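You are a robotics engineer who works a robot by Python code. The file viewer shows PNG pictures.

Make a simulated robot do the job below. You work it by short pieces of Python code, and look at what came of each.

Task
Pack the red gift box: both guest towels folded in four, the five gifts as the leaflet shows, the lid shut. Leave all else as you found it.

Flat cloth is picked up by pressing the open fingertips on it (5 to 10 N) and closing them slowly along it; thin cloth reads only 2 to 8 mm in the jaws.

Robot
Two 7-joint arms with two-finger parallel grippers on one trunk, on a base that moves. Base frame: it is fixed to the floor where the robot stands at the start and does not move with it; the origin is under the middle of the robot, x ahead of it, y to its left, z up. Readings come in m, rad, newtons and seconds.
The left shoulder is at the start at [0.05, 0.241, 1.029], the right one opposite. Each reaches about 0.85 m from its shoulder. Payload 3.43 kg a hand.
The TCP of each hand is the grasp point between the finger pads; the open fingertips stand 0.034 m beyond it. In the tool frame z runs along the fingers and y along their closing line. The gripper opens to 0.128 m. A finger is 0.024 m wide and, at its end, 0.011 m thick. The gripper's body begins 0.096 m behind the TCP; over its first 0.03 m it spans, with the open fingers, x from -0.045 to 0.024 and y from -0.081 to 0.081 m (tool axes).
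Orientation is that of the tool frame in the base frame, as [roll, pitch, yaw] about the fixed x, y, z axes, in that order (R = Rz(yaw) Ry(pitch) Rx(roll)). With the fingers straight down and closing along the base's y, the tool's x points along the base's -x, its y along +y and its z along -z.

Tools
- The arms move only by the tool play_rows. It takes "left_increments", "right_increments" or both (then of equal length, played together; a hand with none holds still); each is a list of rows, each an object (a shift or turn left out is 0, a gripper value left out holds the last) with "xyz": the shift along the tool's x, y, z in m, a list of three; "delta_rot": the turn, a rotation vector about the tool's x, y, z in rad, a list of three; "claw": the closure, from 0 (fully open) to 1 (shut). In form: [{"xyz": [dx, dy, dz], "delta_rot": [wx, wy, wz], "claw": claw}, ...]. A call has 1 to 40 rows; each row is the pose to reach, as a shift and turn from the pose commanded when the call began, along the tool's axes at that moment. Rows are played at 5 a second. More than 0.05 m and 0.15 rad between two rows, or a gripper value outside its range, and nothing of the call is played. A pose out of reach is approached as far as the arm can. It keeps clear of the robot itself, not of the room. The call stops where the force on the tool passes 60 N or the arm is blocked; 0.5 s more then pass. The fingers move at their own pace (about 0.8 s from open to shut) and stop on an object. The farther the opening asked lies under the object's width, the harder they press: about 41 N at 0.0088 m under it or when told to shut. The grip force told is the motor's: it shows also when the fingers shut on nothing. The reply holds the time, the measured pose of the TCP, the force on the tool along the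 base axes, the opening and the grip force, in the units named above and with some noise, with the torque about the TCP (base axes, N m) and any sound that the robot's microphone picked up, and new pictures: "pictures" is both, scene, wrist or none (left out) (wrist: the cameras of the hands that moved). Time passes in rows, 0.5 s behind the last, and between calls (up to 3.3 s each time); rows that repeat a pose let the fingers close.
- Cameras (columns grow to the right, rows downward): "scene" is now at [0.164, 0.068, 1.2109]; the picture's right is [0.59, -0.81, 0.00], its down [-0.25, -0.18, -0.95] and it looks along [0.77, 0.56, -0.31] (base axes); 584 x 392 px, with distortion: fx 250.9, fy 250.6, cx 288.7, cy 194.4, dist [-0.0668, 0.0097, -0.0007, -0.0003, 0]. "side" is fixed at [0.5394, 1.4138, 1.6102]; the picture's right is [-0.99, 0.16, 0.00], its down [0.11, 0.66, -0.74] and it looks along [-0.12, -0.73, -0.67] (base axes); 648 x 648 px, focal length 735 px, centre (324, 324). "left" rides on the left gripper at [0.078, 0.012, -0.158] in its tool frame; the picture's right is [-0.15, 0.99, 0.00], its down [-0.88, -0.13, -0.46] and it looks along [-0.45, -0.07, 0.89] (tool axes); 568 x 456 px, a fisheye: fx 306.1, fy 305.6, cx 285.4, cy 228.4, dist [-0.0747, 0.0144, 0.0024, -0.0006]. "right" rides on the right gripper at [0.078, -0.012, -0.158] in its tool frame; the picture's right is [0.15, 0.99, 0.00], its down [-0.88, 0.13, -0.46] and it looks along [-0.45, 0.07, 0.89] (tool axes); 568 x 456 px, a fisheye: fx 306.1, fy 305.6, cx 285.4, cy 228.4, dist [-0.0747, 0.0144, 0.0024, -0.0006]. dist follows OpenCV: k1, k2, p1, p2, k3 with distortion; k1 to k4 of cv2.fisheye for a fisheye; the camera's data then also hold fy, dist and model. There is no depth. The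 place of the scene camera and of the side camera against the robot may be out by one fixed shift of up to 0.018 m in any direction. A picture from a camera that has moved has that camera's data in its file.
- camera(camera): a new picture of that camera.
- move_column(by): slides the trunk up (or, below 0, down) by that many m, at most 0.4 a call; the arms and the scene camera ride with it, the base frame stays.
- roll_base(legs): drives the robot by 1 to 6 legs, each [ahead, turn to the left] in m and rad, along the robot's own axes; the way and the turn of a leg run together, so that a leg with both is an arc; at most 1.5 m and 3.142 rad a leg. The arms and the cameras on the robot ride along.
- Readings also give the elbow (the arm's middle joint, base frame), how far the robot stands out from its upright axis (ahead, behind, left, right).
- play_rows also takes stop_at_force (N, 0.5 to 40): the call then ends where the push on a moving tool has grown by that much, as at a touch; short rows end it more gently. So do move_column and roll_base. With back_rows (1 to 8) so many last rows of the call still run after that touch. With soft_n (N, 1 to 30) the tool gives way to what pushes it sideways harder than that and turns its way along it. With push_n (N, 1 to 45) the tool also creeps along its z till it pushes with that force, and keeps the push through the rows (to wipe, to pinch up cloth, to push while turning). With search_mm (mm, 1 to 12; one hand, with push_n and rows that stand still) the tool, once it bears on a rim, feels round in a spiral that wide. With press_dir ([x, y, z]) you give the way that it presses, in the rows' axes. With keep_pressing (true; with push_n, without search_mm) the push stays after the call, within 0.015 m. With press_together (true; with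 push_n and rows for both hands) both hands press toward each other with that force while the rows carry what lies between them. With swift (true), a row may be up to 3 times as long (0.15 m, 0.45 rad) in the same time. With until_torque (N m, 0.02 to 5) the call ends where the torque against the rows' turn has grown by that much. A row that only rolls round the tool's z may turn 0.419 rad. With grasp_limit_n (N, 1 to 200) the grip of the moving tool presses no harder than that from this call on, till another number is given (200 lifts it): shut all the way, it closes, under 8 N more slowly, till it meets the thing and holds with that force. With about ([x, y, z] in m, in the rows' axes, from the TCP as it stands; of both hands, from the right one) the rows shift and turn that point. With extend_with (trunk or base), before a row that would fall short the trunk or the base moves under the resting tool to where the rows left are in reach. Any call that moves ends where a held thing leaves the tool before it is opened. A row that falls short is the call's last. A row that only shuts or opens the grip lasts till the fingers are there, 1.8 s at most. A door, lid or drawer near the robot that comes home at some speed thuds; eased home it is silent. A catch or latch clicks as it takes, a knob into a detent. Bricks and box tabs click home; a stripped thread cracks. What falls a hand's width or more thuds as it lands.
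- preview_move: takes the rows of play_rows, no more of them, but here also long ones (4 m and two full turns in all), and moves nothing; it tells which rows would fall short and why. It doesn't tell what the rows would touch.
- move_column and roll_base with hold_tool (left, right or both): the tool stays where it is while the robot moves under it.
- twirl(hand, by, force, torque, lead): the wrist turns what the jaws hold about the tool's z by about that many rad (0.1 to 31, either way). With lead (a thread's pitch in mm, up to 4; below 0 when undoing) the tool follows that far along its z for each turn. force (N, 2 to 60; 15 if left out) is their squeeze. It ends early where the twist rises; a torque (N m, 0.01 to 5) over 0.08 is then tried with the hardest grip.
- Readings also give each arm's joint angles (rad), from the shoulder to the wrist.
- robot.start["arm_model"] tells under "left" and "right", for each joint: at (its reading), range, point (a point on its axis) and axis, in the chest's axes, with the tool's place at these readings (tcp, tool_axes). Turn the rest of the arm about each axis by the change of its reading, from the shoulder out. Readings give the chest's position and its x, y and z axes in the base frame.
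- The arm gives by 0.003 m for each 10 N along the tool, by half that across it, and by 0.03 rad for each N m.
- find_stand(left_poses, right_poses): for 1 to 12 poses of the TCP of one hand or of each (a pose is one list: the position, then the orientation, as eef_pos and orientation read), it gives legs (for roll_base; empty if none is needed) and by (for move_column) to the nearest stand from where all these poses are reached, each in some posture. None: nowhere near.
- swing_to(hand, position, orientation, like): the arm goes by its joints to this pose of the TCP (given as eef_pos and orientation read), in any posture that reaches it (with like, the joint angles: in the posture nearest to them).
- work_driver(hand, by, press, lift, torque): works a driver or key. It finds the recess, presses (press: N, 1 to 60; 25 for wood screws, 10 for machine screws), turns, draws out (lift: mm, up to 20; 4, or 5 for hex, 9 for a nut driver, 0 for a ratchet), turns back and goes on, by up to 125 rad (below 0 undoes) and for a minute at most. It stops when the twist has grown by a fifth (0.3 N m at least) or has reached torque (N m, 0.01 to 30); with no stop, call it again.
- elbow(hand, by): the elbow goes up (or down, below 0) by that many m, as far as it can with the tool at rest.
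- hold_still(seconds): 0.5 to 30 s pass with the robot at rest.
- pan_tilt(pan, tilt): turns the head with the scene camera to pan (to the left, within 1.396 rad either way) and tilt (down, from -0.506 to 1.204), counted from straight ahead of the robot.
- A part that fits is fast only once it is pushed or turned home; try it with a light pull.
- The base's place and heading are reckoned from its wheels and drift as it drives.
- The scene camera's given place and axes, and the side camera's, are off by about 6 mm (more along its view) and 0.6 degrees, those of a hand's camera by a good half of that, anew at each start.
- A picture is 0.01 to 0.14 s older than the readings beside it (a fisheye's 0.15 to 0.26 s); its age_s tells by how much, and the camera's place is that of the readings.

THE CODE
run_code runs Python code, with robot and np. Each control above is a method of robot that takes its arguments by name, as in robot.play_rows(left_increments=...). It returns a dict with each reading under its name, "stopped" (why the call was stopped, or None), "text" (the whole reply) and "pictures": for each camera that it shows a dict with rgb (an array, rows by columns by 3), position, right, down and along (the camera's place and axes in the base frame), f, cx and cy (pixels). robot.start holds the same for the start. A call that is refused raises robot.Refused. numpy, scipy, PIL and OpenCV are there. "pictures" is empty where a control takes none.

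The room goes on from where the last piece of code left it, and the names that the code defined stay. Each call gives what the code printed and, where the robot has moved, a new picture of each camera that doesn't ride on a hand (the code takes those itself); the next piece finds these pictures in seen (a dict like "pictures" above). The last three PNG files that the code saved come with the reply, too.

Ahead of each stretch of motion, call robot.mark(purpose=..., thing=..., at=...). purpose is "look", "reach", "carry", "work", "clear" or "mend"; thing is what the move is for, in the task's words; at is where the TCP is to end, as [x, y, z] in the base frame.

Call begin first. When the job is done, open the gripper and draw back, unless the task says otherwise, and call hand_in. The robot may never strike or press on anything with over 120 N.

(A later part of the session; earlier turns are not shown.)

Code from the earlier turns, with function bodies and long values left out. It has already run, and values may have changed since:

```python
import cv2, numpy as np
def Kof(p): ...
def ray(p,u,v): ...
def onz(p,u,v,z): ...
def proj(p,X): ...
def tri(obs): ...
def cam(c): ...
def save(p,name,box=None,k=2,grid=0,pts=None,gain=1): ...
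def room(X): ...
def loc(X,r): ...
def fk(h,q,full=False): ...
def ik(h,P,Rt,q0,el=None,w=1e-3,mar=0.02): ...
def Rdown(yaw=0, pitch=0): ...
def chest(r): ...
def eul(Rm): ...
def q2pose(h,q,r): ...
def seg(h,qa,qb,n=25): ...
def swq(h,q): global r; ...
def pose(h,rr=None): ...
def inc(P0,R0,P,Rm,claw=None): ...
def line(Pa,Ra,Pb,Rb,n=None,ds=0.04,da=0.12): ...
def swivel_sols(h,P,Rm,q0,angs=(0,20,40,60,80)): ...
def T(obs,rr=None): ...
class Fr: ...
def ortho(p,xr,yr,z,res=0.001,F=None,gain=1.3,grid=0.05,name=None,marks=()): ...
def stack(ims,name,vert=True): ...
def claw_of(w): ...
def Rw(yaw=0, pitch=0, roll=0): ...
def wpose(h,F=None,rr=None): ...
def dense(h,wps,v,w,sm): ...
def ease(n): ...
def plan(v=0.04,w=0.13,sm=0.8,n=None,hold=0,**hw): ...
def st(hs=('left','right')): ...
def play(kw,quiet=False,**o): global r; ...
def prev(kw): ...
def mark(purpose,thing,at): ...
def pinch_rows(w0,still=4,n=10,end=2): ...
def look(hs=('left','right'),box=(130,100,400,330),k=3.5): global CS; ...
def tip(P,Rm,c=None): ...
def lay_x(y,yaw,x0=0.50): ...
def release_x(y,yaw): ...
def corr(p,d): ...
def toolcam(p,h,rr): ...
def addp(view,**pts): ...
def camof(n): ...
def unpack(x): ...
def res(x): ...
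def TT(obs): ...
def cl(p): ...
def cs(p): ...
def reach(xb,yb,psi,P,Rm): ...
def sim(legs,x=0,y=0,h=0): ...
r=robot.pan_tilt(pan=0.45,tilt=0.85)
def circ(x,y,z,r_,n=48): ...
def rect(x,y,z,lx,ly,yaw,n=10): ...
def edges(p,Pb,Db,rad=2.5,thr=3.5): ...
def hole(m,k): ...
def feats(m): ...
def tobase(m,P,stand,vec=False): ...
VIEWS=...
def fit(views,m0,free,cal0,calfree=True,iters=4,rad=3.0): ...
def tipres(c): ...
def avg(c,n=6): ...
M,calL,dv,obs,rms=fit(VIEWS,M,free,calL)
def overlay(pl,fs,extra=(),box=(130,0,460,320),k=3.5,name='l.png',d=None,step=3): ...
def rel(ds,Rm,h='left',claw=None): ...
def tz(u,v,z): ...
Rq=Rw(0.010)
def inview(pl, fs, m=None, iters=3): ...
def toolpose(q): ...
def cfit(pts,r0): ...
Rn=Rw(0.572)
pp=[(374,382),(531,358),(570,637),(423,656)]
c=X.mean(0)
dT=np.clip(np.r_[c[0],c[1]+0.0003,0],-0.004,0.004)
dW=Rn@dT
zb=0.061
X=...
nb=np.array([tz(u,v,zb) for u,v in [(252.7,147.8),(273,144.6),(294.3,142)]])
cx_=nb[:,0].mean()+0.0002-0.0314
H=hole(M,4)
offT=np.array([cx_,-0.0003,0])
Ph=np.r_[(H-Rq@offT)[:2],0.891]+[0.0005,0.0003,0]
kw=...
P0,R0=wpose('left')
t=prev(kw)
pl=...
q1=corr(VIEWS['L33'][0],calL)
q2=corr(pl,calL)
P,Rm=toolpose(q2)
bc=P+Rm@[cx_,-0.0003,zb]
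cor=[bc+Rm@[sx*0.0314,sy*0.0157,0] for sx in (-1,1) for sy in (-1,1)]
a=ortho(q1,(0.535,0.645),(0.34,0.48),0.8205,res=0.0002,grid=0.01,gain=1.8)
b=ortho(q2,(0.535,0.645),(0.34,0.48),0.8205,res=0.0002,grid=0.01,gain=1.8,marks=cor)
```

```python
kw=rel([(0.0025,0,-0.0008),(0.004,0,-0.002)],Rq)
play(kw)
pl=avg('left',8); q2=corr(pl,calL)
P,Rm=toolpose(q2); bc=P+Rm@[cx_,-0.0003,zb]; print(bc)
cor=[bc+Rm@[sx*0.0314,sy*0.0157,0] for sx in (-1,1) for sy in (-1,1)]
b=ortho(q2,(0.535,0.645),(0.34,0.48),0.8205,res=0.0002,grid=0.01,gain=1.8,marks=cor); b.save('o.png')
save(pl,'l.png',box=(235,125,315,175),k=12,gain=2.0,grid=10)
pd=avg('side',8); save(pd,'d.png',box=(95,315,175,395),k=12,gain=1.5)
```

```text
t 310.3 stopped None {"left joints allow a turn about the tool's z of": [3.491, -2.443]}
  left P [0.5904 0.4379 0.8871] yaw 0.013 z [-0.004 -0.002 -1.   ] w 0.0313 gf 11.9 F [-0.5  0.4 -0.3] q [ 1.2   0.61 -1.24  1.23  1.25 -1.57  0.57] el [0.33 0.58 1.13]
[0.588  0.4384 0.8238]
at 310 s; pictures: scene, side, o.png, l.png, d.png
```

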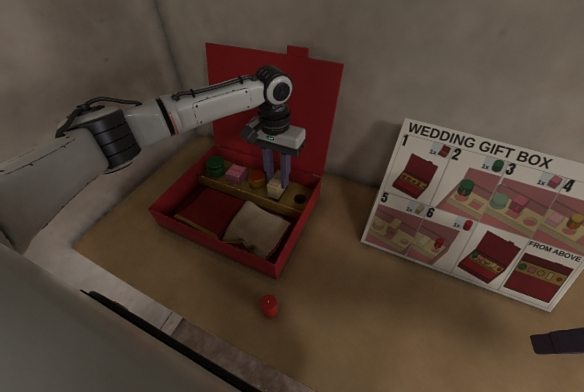

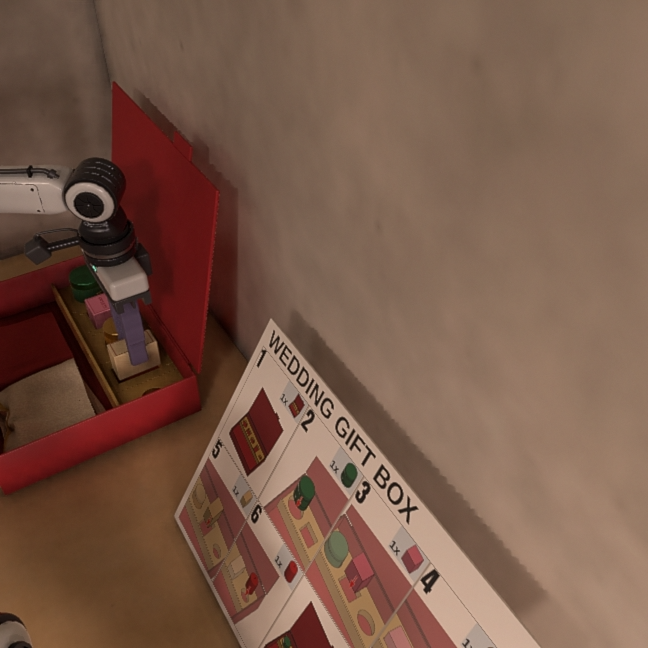

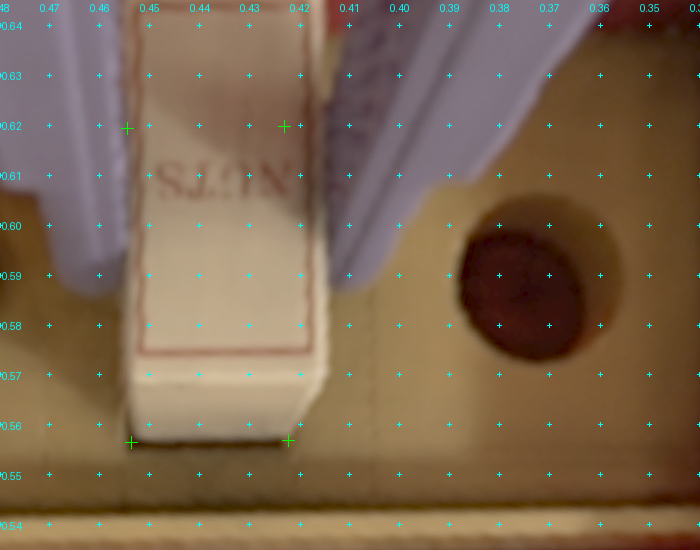

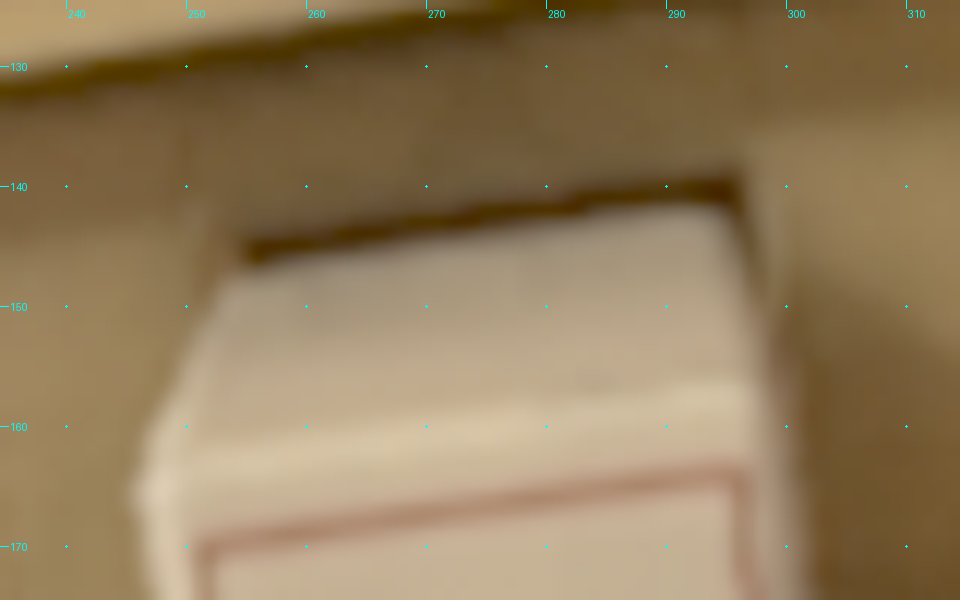

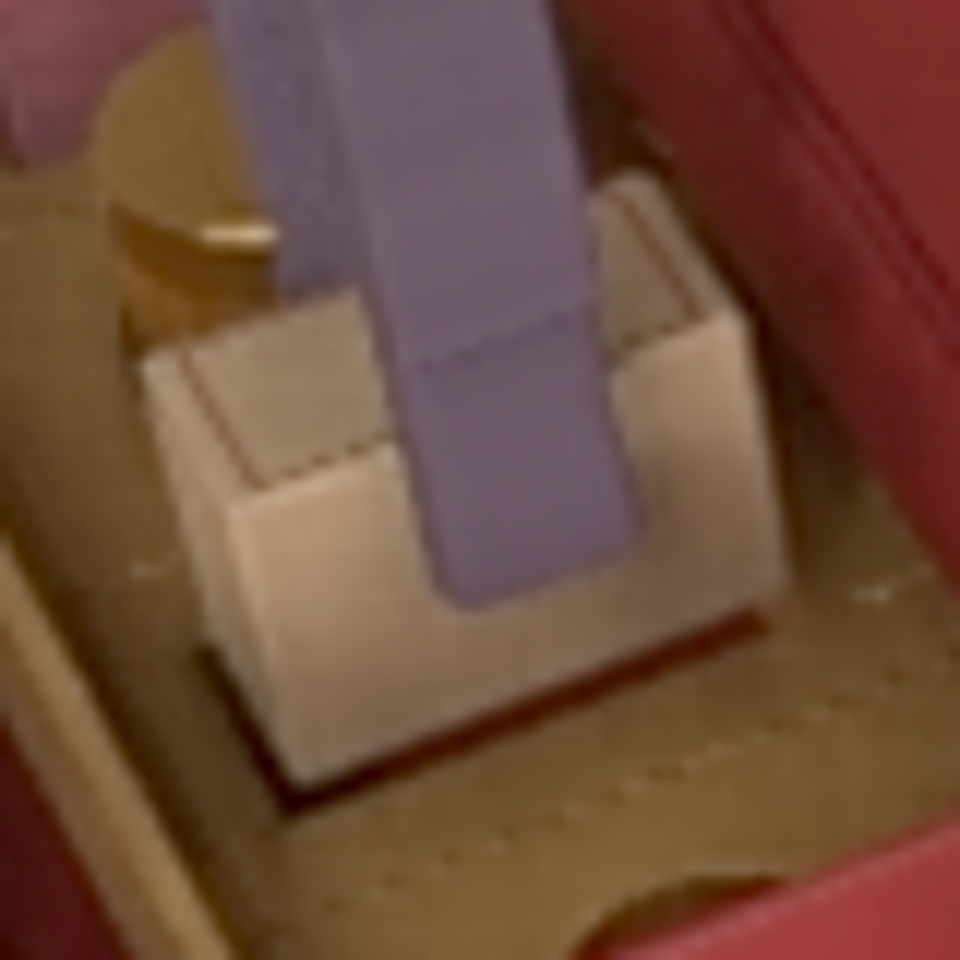

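```python
kw=rel([(-0.0004,0,-z) for z in (0.003,0.008,0.014,0.019,0.023,0.026,0.028)],Rq)
play(kw,stop_at_force=3)
pl=avg('left',3); save(pl,'l.png',box=(160,100,400,300),k=4,gain=1.5)
pd=avg('side',6); save(pd,'d.png',box=(70,285,190,405),k=7,gain=1.5)
```

```text
t 312.2 stopped stopped in row 7 (left hand): the force on the tool changed by as much as was asked; the commanded pose now lies on the row's line, as far along as the tool got {"left joints allow a turn about the tool's z of": [3.491, -2.443], 'stopped in row 7 (left hand)': "the force on the tool changed by as much as was asked; the commanded pose now lies on the row's line, as far along as the tool got"}
  left P [0.5899 0.4384 0.8641] yaw 0.014 z [-0.004 -0.    -1.   ] w 0.0313 gf 12.2 F [-0.5  0.6 -0.2] q [ 1.16  0.6  -1.24  1.2   1.23 -1.53  0.56] el [0.33 0.58 1.12]
at 312 s; pictures: scene, side, l.png, d.png
```

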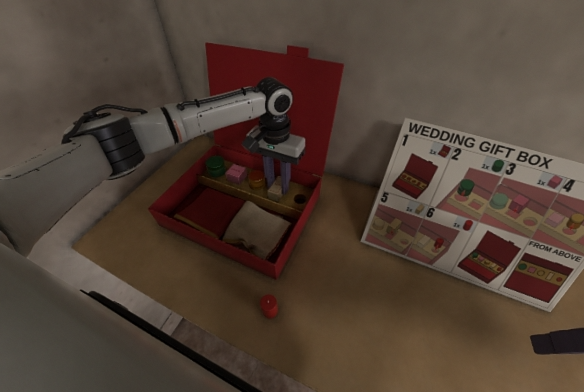

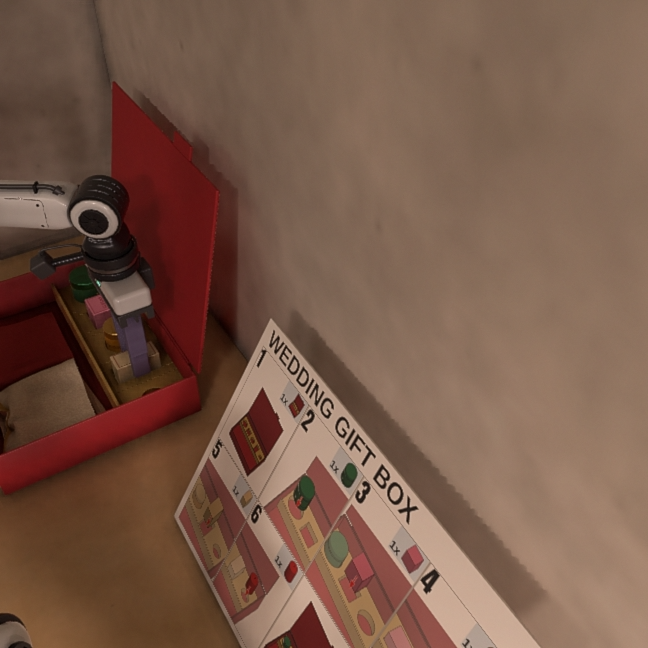

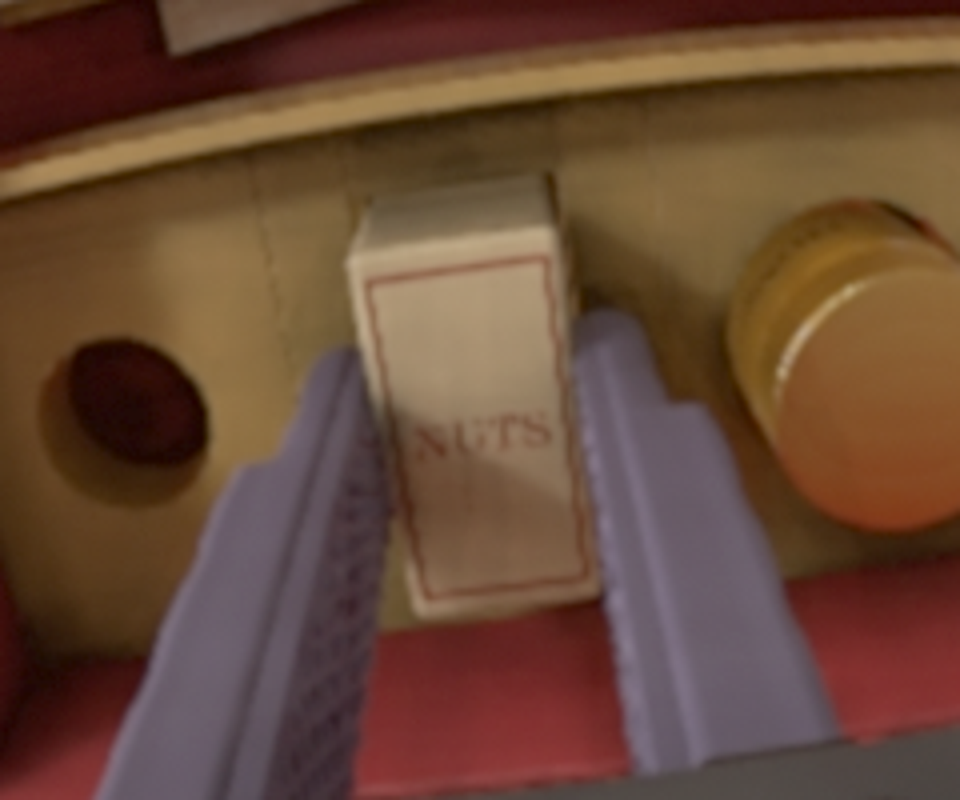

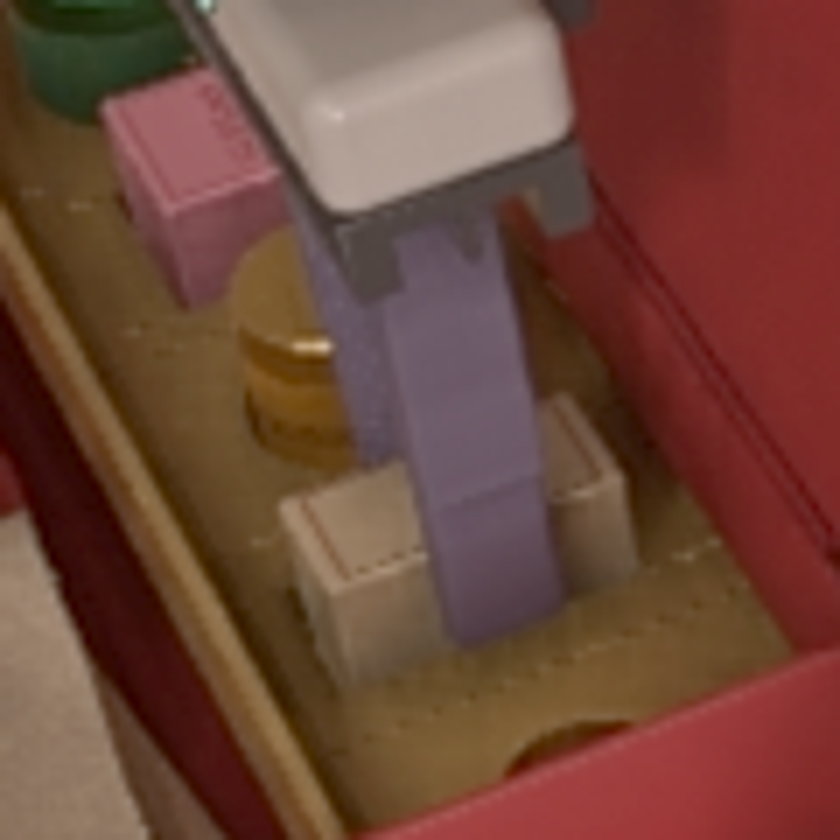

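```python
mark('clear','nuts box',[0.587,0.438,0.917])
kw=rel([(0,0,0),(0,0,0),(0,0,0),(0,0,0.008),(0,0,0.028),(-0.003,0,0.053)],Rq,claw=claw_of(0.040))
play(kw)
pl=avg('left',4); VIEWS['L35']=(pl,'B',['h5']); save(pl,'l0.png',box=(60,60,500,300),k=2.4,gain=1.5)
Rc=Rw(-np.pi/2+0.01); Pc=np.array([0.3035,0.3115,0.866])
mark('reach','red candle',Pc)
kw=plan(v=0.04,w=0.14,sm=0.7,left=[(np.array([0.56,0.428,0.928]),Rw(-0.12),claw_of(0.052)),(np.array([0.345,0.335,0.926]),Rw(-1.42),None),(Pc+[0.006,0.003,0.048],Rc,None),(Pc+[0,0,0.022],Rc,None),(Pc,Rc,None)])
P0,R0=wpose('left')
for row in kw['left_increments']: print((P0+R0@row['xyz']).round(4))
t=prev(kw)
if 'every' in t and r['left_gripper_width']>0.038:
    play(kw)
    pl=avg('left',4); VIEWS['L36']=(pl,'B',['candle'])
    overlay(pl,['candle'],box=(150,60,450,320))
```

```text
t 314.1 stopped None {"left joints allow a turn about the tool's z of": [3.491, -2.443]}
  left P [0.5832 0.4394 0.9175] yaw 0.014 z [-0.003 -0.    -1.   ] w 0.0399 gf 0.0 F [ 0.1 -0.4  0.2] q [ 1.22  0.64 -1.2   1.3   1.26 -1.64  0.6 ] el [0.32 0.59 1.14]
[0.574  0.4349 0.9216]
[0.5559 0.4264 0.9269]
[0.5339 0.4167 0.9278]
[0.5119 0.4072 0.9276]
[0.4899 0.3977 0.9273]
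[0.4679 0.3882 0.9271]
[0.4459 0.3786 0.9269]
[0.4239 0.3691 0.9267]
[0.4019 0.3596 0.9265]
[0.3799 0.3501 0.9263]
[0.3579 0.3405 0.926 ]
[0.3317 0.3272 0.9212]
[0.309  0.3144 0.9016]
[0.3041 0.3118 0.8773]
[0.3035 0.3115 0.866 ]
15 rows: every row is in reach
t 317.6 stopped None {"left joints allow a turn about the tool's z of": [3.142, -3.316]}
  left P [0.3052 0.3105 0.8656] yaw -1.562 z [ 0.007 -0.004 -1.   ] w 0.052 gf 0.1 F [ 0.2 -0.3  0.1] q [ 1.03  0.74 -1.5   2.34  1.07 -1.62 -0.  ] el [0.28 0.61 1.09]
at 318 s; pictures: scene, side, l0.png, l.png
```

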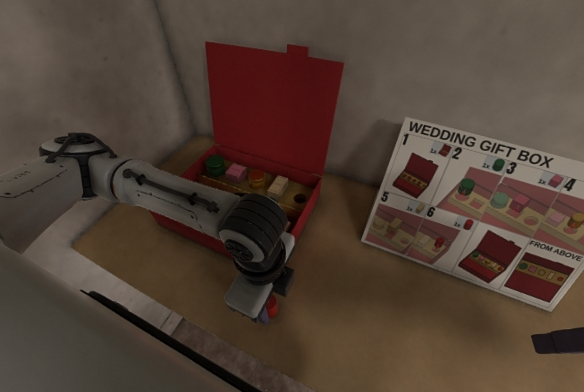

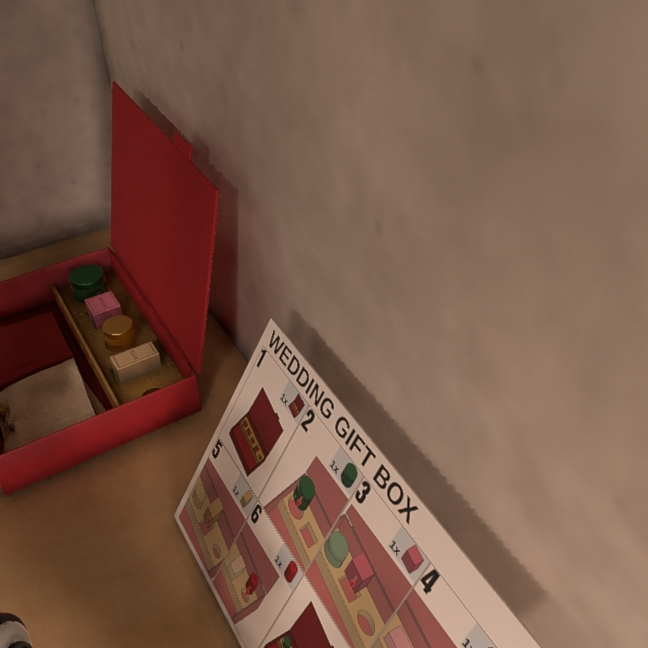

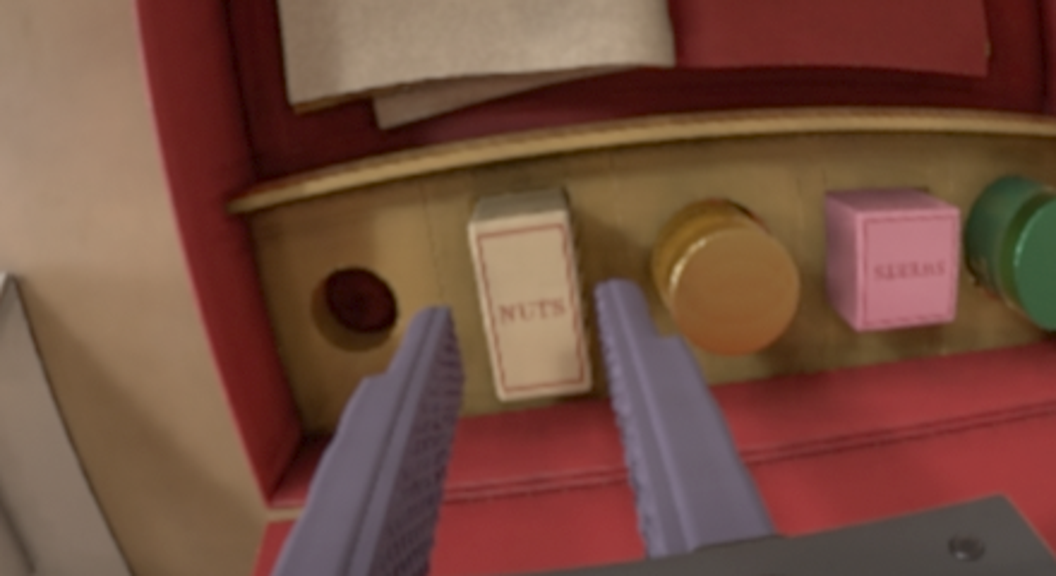

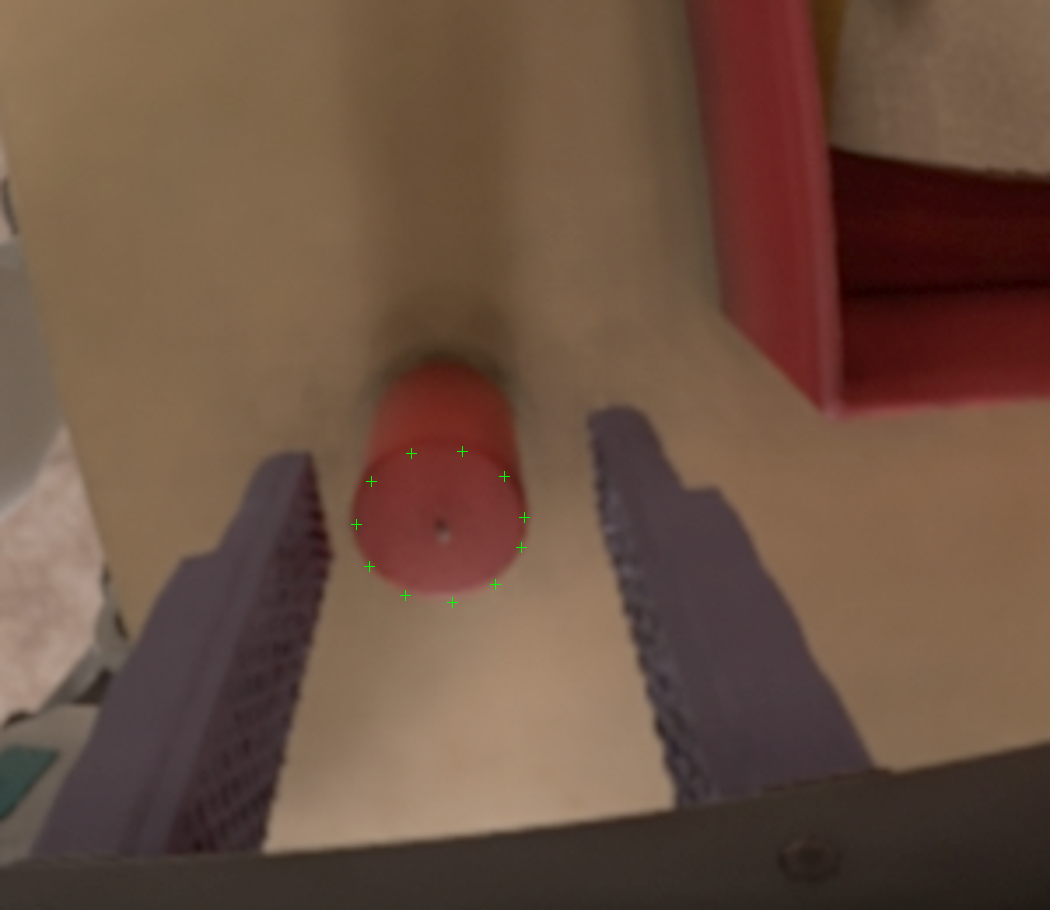

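```python
zb=0.0656
pts=np.array([tz(150+u/3.5-0.5,60+v/3.5-0.5,zb) for u,v in [(381,400),(405,372),(442,359),(480,370),(506,395)]])
cc,e=cfit(pts,0.015); print(cc,e.round(4))
dT=np.clip(np.r_[cc[0],cc[1]+0.0003,0],-0.004,0.004); dW=Rc@dT
kw=rel([dW,dW],Rc); kw['left_increments'][1]['claw']=1.0
play(kw,grasp_limit_n=15)
pl=avg('left',6); CD=pl; CDpose=wpose('left')
save(pl,'l.png',box=(230,140,330,250),k=9,gain=1.3,grid=10)
```

```text
[ 0.001 -0.003] [ 0.     -0.0001  0.0002 -0.0002  0.0001]
t 320.1 stopped None {"left joints allow a turn about the tool's z of": [3.142, -3.316]}
  left P [0.3041 0.3103 0.8654] yaw -1.560 z [ 0.007 -0.006 -1.   ] w 0.031 gf 12.3 F [-0.2  0.4 -0.4] q [ 1.02  0.75 -1.5   2.35  1.06 -1.62  0.  ] el [0.28 0.61 1.09]
at 320 s; pictures: scene, side, l.png
```

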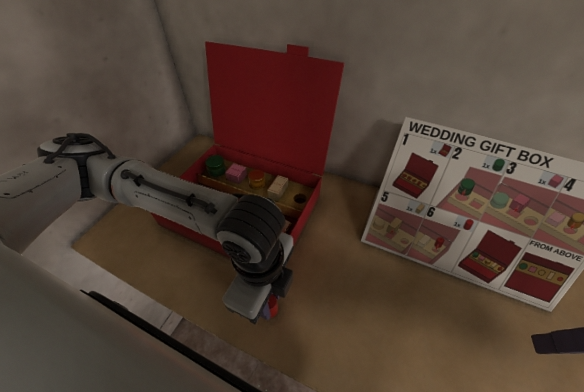

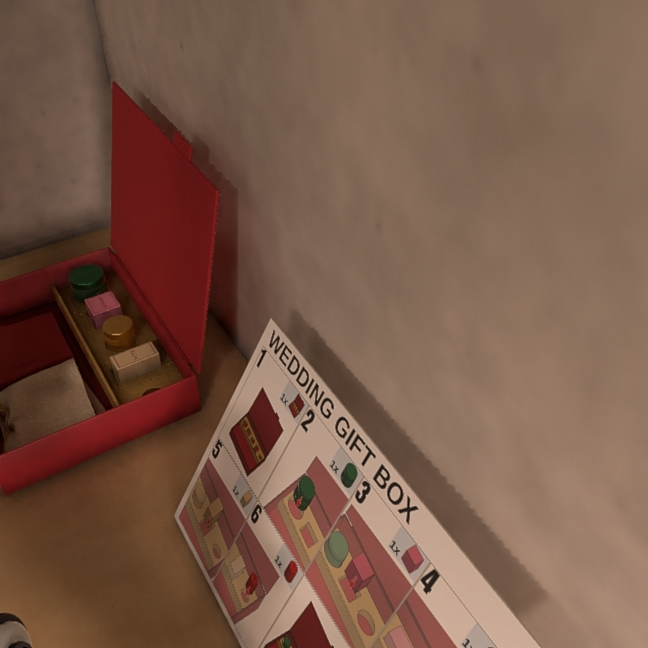

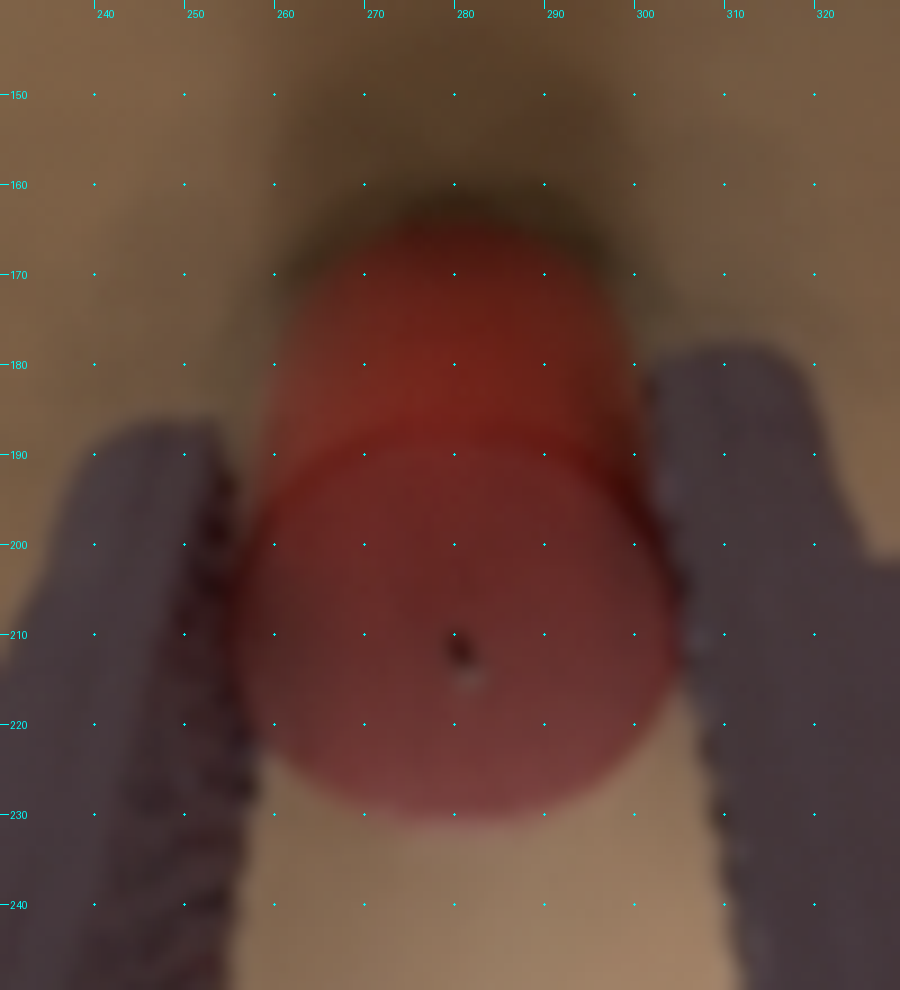

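```python
zb=0.0654
pts=np.array([tz(u,v,zb) for u,v in [(262,172.5),(268,166),(274,163.4),(280,162.7),(286,163.9),(292,167.5),(297,173)]])
cc,e=cfit(pts,0.0155); print(cc,e.round(4))
H=hole(M,5); Ph=np.array([0.5880,0.3690,0.895]); print(H)
mark('carry','red candle',[Ph[0],Ph[1],0.868])
kw=plan(v=0.038,sm=0.7,left=[(np.array([0.309,0.310,0.905]),Rc,None),(np.array([0.342,0.314,0.950]),Rc,None),(np.array([0.562,0.366,0.950]),Rc,None),(Ph+[-0.002,0,0.032],Rc,None),(Ph,Rc,None)])
P0,R0=wpose('left')
for row in kw['left_increments']: print((P0+R0@row['xyz']).round(4))
t=prev(kw)
if 'every' in t:
    play(kw)
    pl=avg('left',8)
    save(pl,'l.png',box=(230,140,330,250),k=9,gain=1.6,grid=10)
    pd=avg('side',8); save(pd,'d.png',box=(80,230,240,430),k=5,gain=1.5)
    save(pl,'l0.png',k=2,gain=1.3)
```

```text
[-0.0002 -0.0011] [-0.0002  0.      0.0001  0.0001  0.0001 -0.0002 -0.0001]
[0.5875 0.371  0.8192]
[0.306  0.3102 0.8805]
[0.3143 0.3107 0.9088]
[0.3355 0.3134 0.9385]
[0.367  0.3199 0.95  ]
[0.4039 0.3286 0.95  ]
[0.4409 0.3374 0.95  ]
[0.4779 0.3461 0.95  ]
[0.5148 0.3548 0.95  ]
[0.5511 0.3632 0.9483]
[0.5791 0.3681 0.9298]
[0.5871 0.369  0.9063]
[0.588 0.369 0.895]
12 rows: every row is in reach
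t 322.9 stopped None {"left joints allow a turn about the tool's z of": [2.094, -4.189]}
  left P [0.5869 0.372  0.8932] yaw -1.565 z [-0.003  0.002 -1.   ] w 0.031 gf 12.0 F [-0.4 -0.5 -1.1] q [ 1.25  0.5  -1.32  1.24  1.28 -1.57 -0.86] el [0.35 0.55 1.14]
at 323 s; pictures: scene, side, l.png, d.png, l0.png
```

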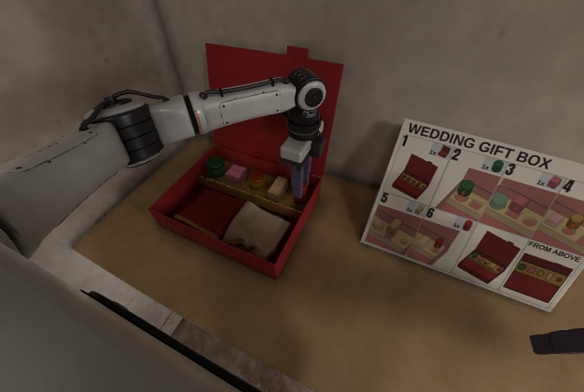

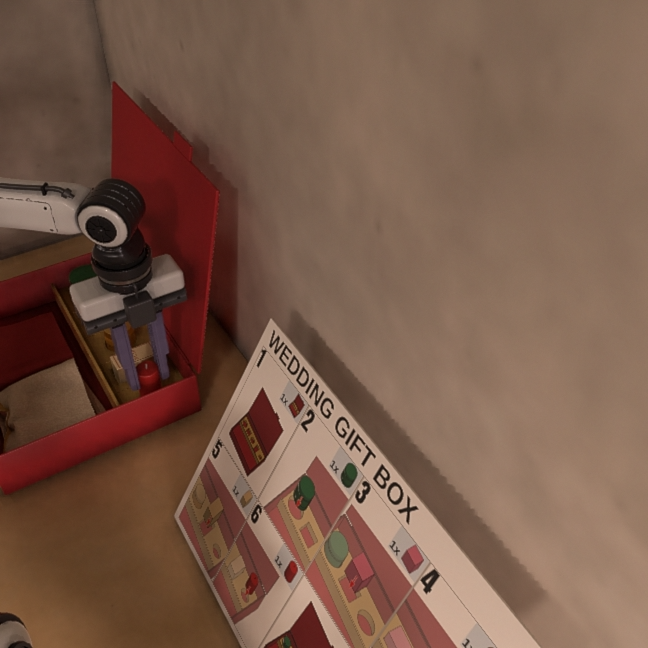

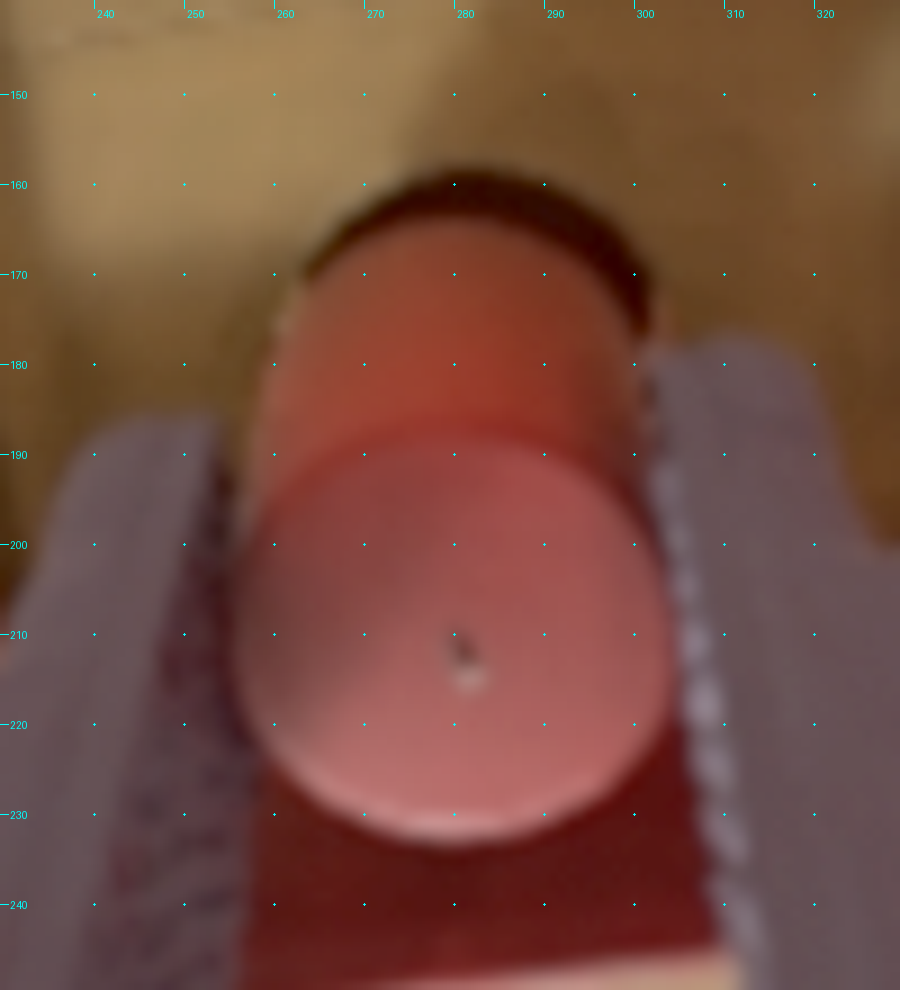

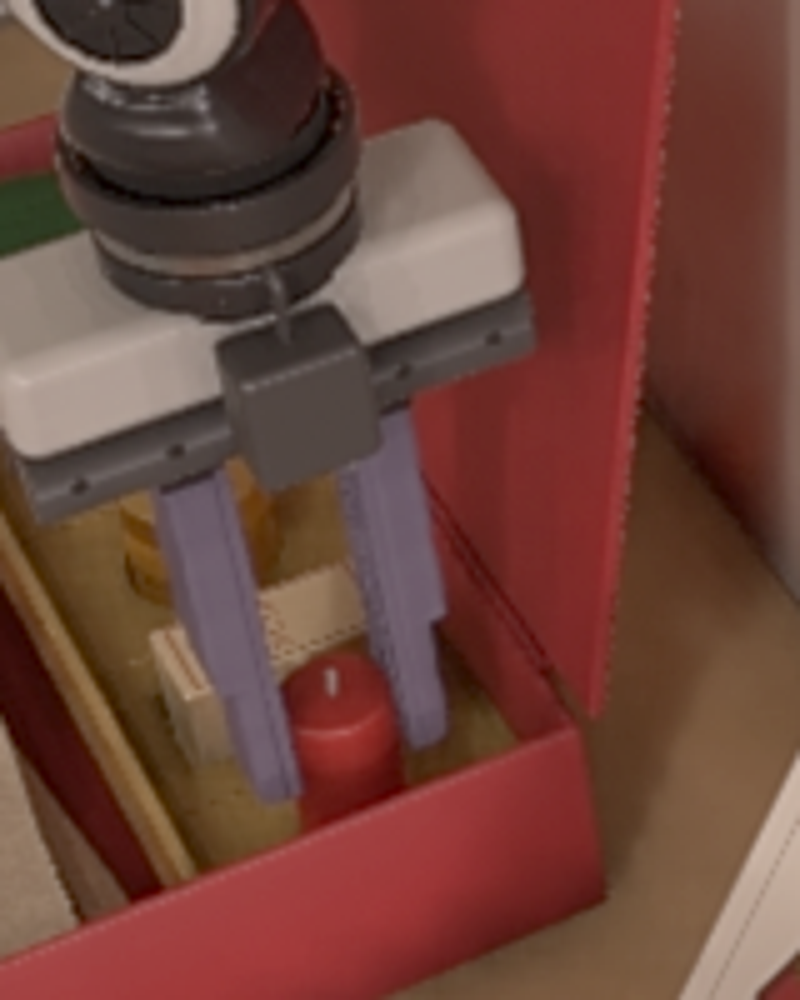

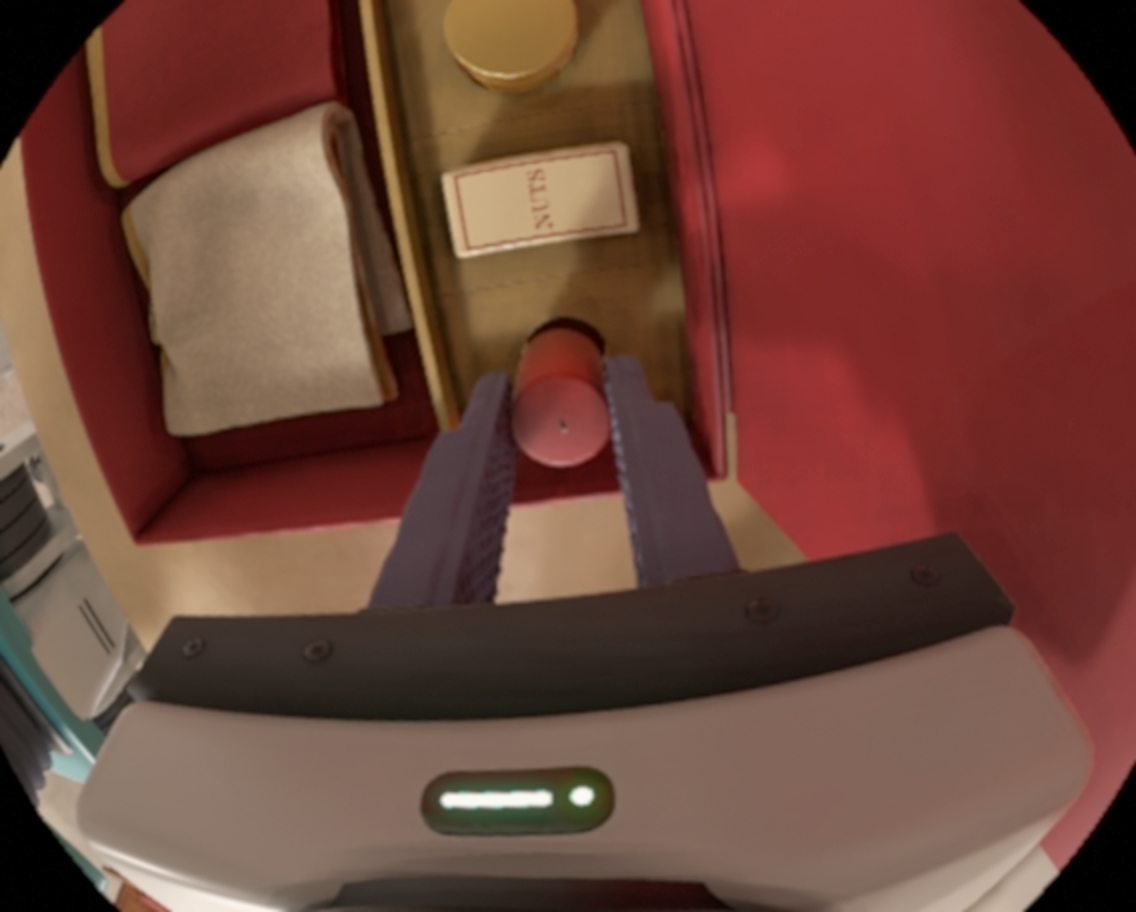

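```python
pc=np.array([tz(u,v,zb) for u,v in [(263.3,171.5),(268,166.6),(274,163.9),(280,163.2),(286,164.2),(292,167.8),(297,173.3),(299.5,178)]])
cc,e=cfit(pc,0.0153); print(cc,e.round(4))
ph=np.array([tz(u,v,0.072) for u,v in [(263,169.3),(268,163.8),(274,159.8),(281,158.2),(288,159.2),(295,162.6),(300,167.3),(302.5,172)]])
ch,e=cfit(ph,0.0167); print(ch,e.round(4))
dT=np.clip(np.r_[ch-cc,0],-0.003,0.003); dW=Rc@dT; print(dW)
kw=rel([dW*0.7+[0,0,-0.001],dW+[0,0,-0.002]]+[dW+[0,0,-z] for z in (0.006,0.012,0.018,0.023,0.026,0.029,0.031)],Rc)
play(kw,stop_at_force=3)
pl=avg('left',3); save(pl,'l.png',box=(160,100,400,300),k=4,gain=1.5)
pd=avg('side',6); save(pd,'d.png',box=(80,230,240,430),k=5,gain=1.5)
```

```text
[-0.0003 -0.0009] [-0.0001  0.0001  0.0001  0.0001  0.0001 -0.0003 -0.0002  0.0003]
[0.0002 0.0012] [ 0.0002 -0.0002  0.0001  0.0001 -0.0001 -0.0001  0.0001  0.0001]
[0.0021 0.0006 0.    ]
t 325.2 stopped stopped in row 9 (left hand): the force on the tool changed by as much as was asked; the commanded pose now lies on the row's line, as far along as the tool got {"left joints allow a turn about the tool's z of": [2.094, -4.014], 'stopped in row 9 (left hand)': "the force on the tool changed by as much as was asked; the commanded pose now lies on the row's line, as far along as the tool got"}
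  left P [0.5899 0.3705 0.868 ] yaw -1.565 z [-0.001  0.002 -1.   ] w 0.031 gf 12.6 F [0.  0.5 1.3] q [ 1.21  0.48 -1.33  1.19  1.25 -1.52 -0.89] el [0.35 0.54 1.13]
at 325 s; pictures: scene, side, l.png, d.png
```

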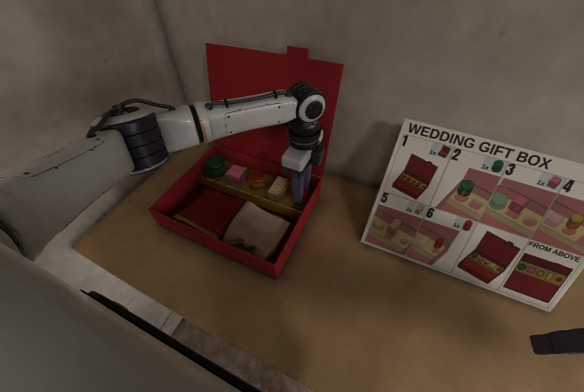

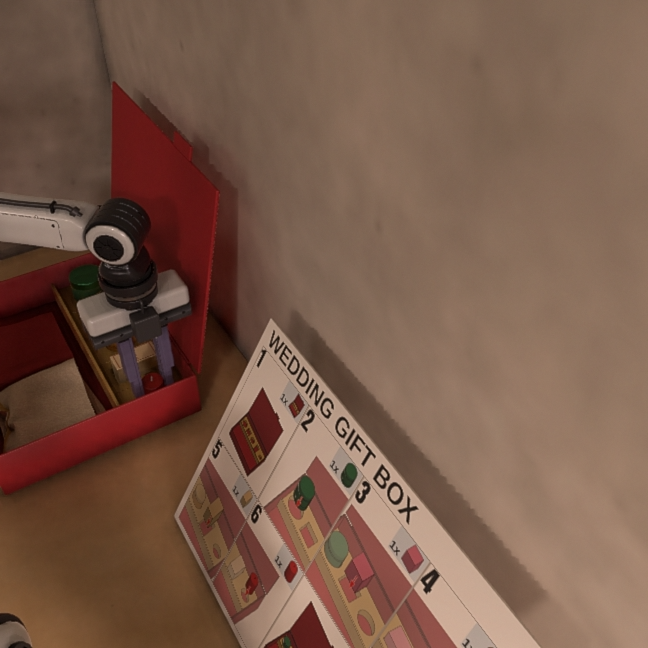

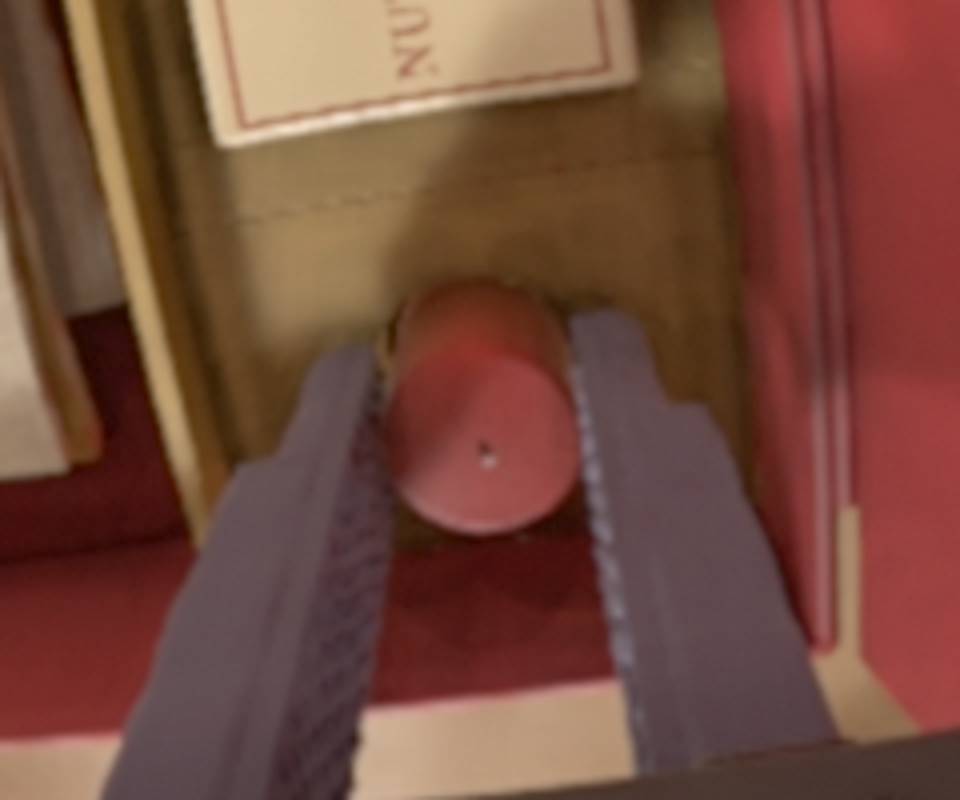

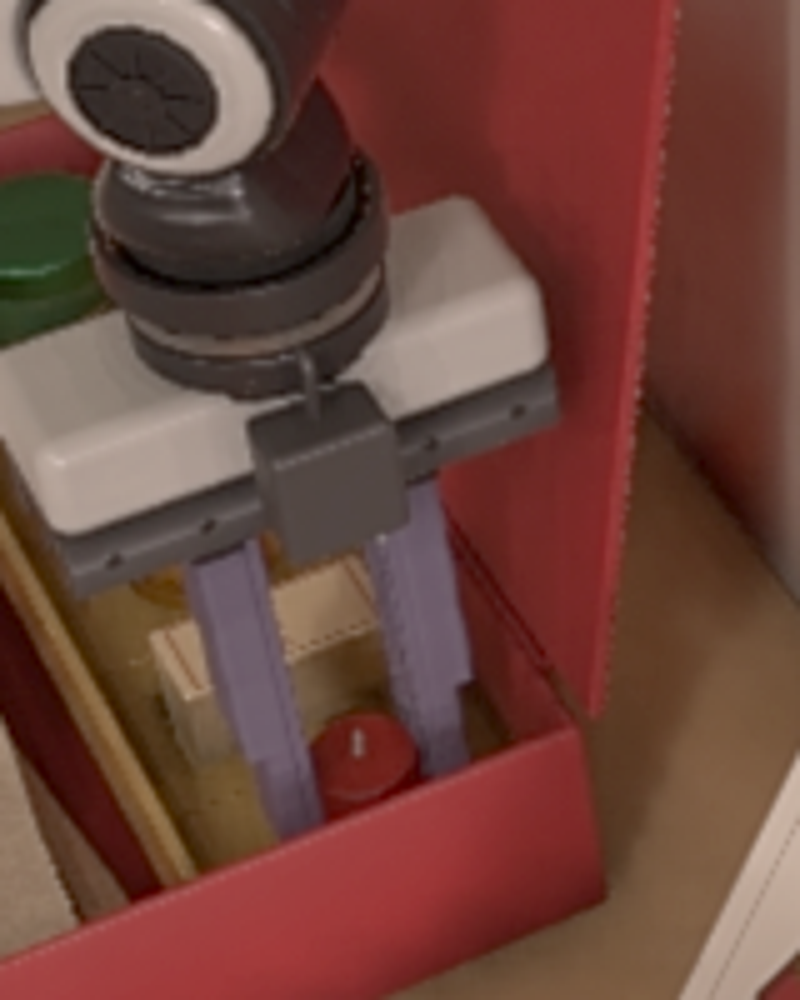

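```python
mark('clear','red candle',[0.575,0.375,0.945])
kw=rel([(0,0,0),(0,0,0),(0,0,0),(0,0,0.008),(0,0,0.028),(-0.005,0.001,0.056),(-0.015,0.004,0.077)],Rc,claw=claw_of(0.040))
play(kw)
pl=avg('left',8); L37=pl; q=corr(pl,calL)
save(pl,'l.png',k=2,gain=1.3)
ortho(q,(0.34,0.66),(0.31,0.70),0.825,res=0.0004,grid=0.02,gain=1.6,name='o.png')
ps=avg('scene',8); save(ps,'s.png',box=(130,30,370,300),k=4,gain=1.6)
```

```text
t 327.3 stopped None {"left joints allow a turn about the tool's z of": [2.094, -4.014]}
  left P [0.576  0.3748 0.9472] yaw -1.564 z [-0.001  0.003 -1.   ] w 0.04 gf 0.0 F [-0.4 -0.6  0.1] q [ 1.3   0.55 -1.26  1.35  1.31 -1.68 -0.82] el [0.35 0.57 1.16]
at 327 s; pictures: scene, side, l.png, o.png, s.png
```

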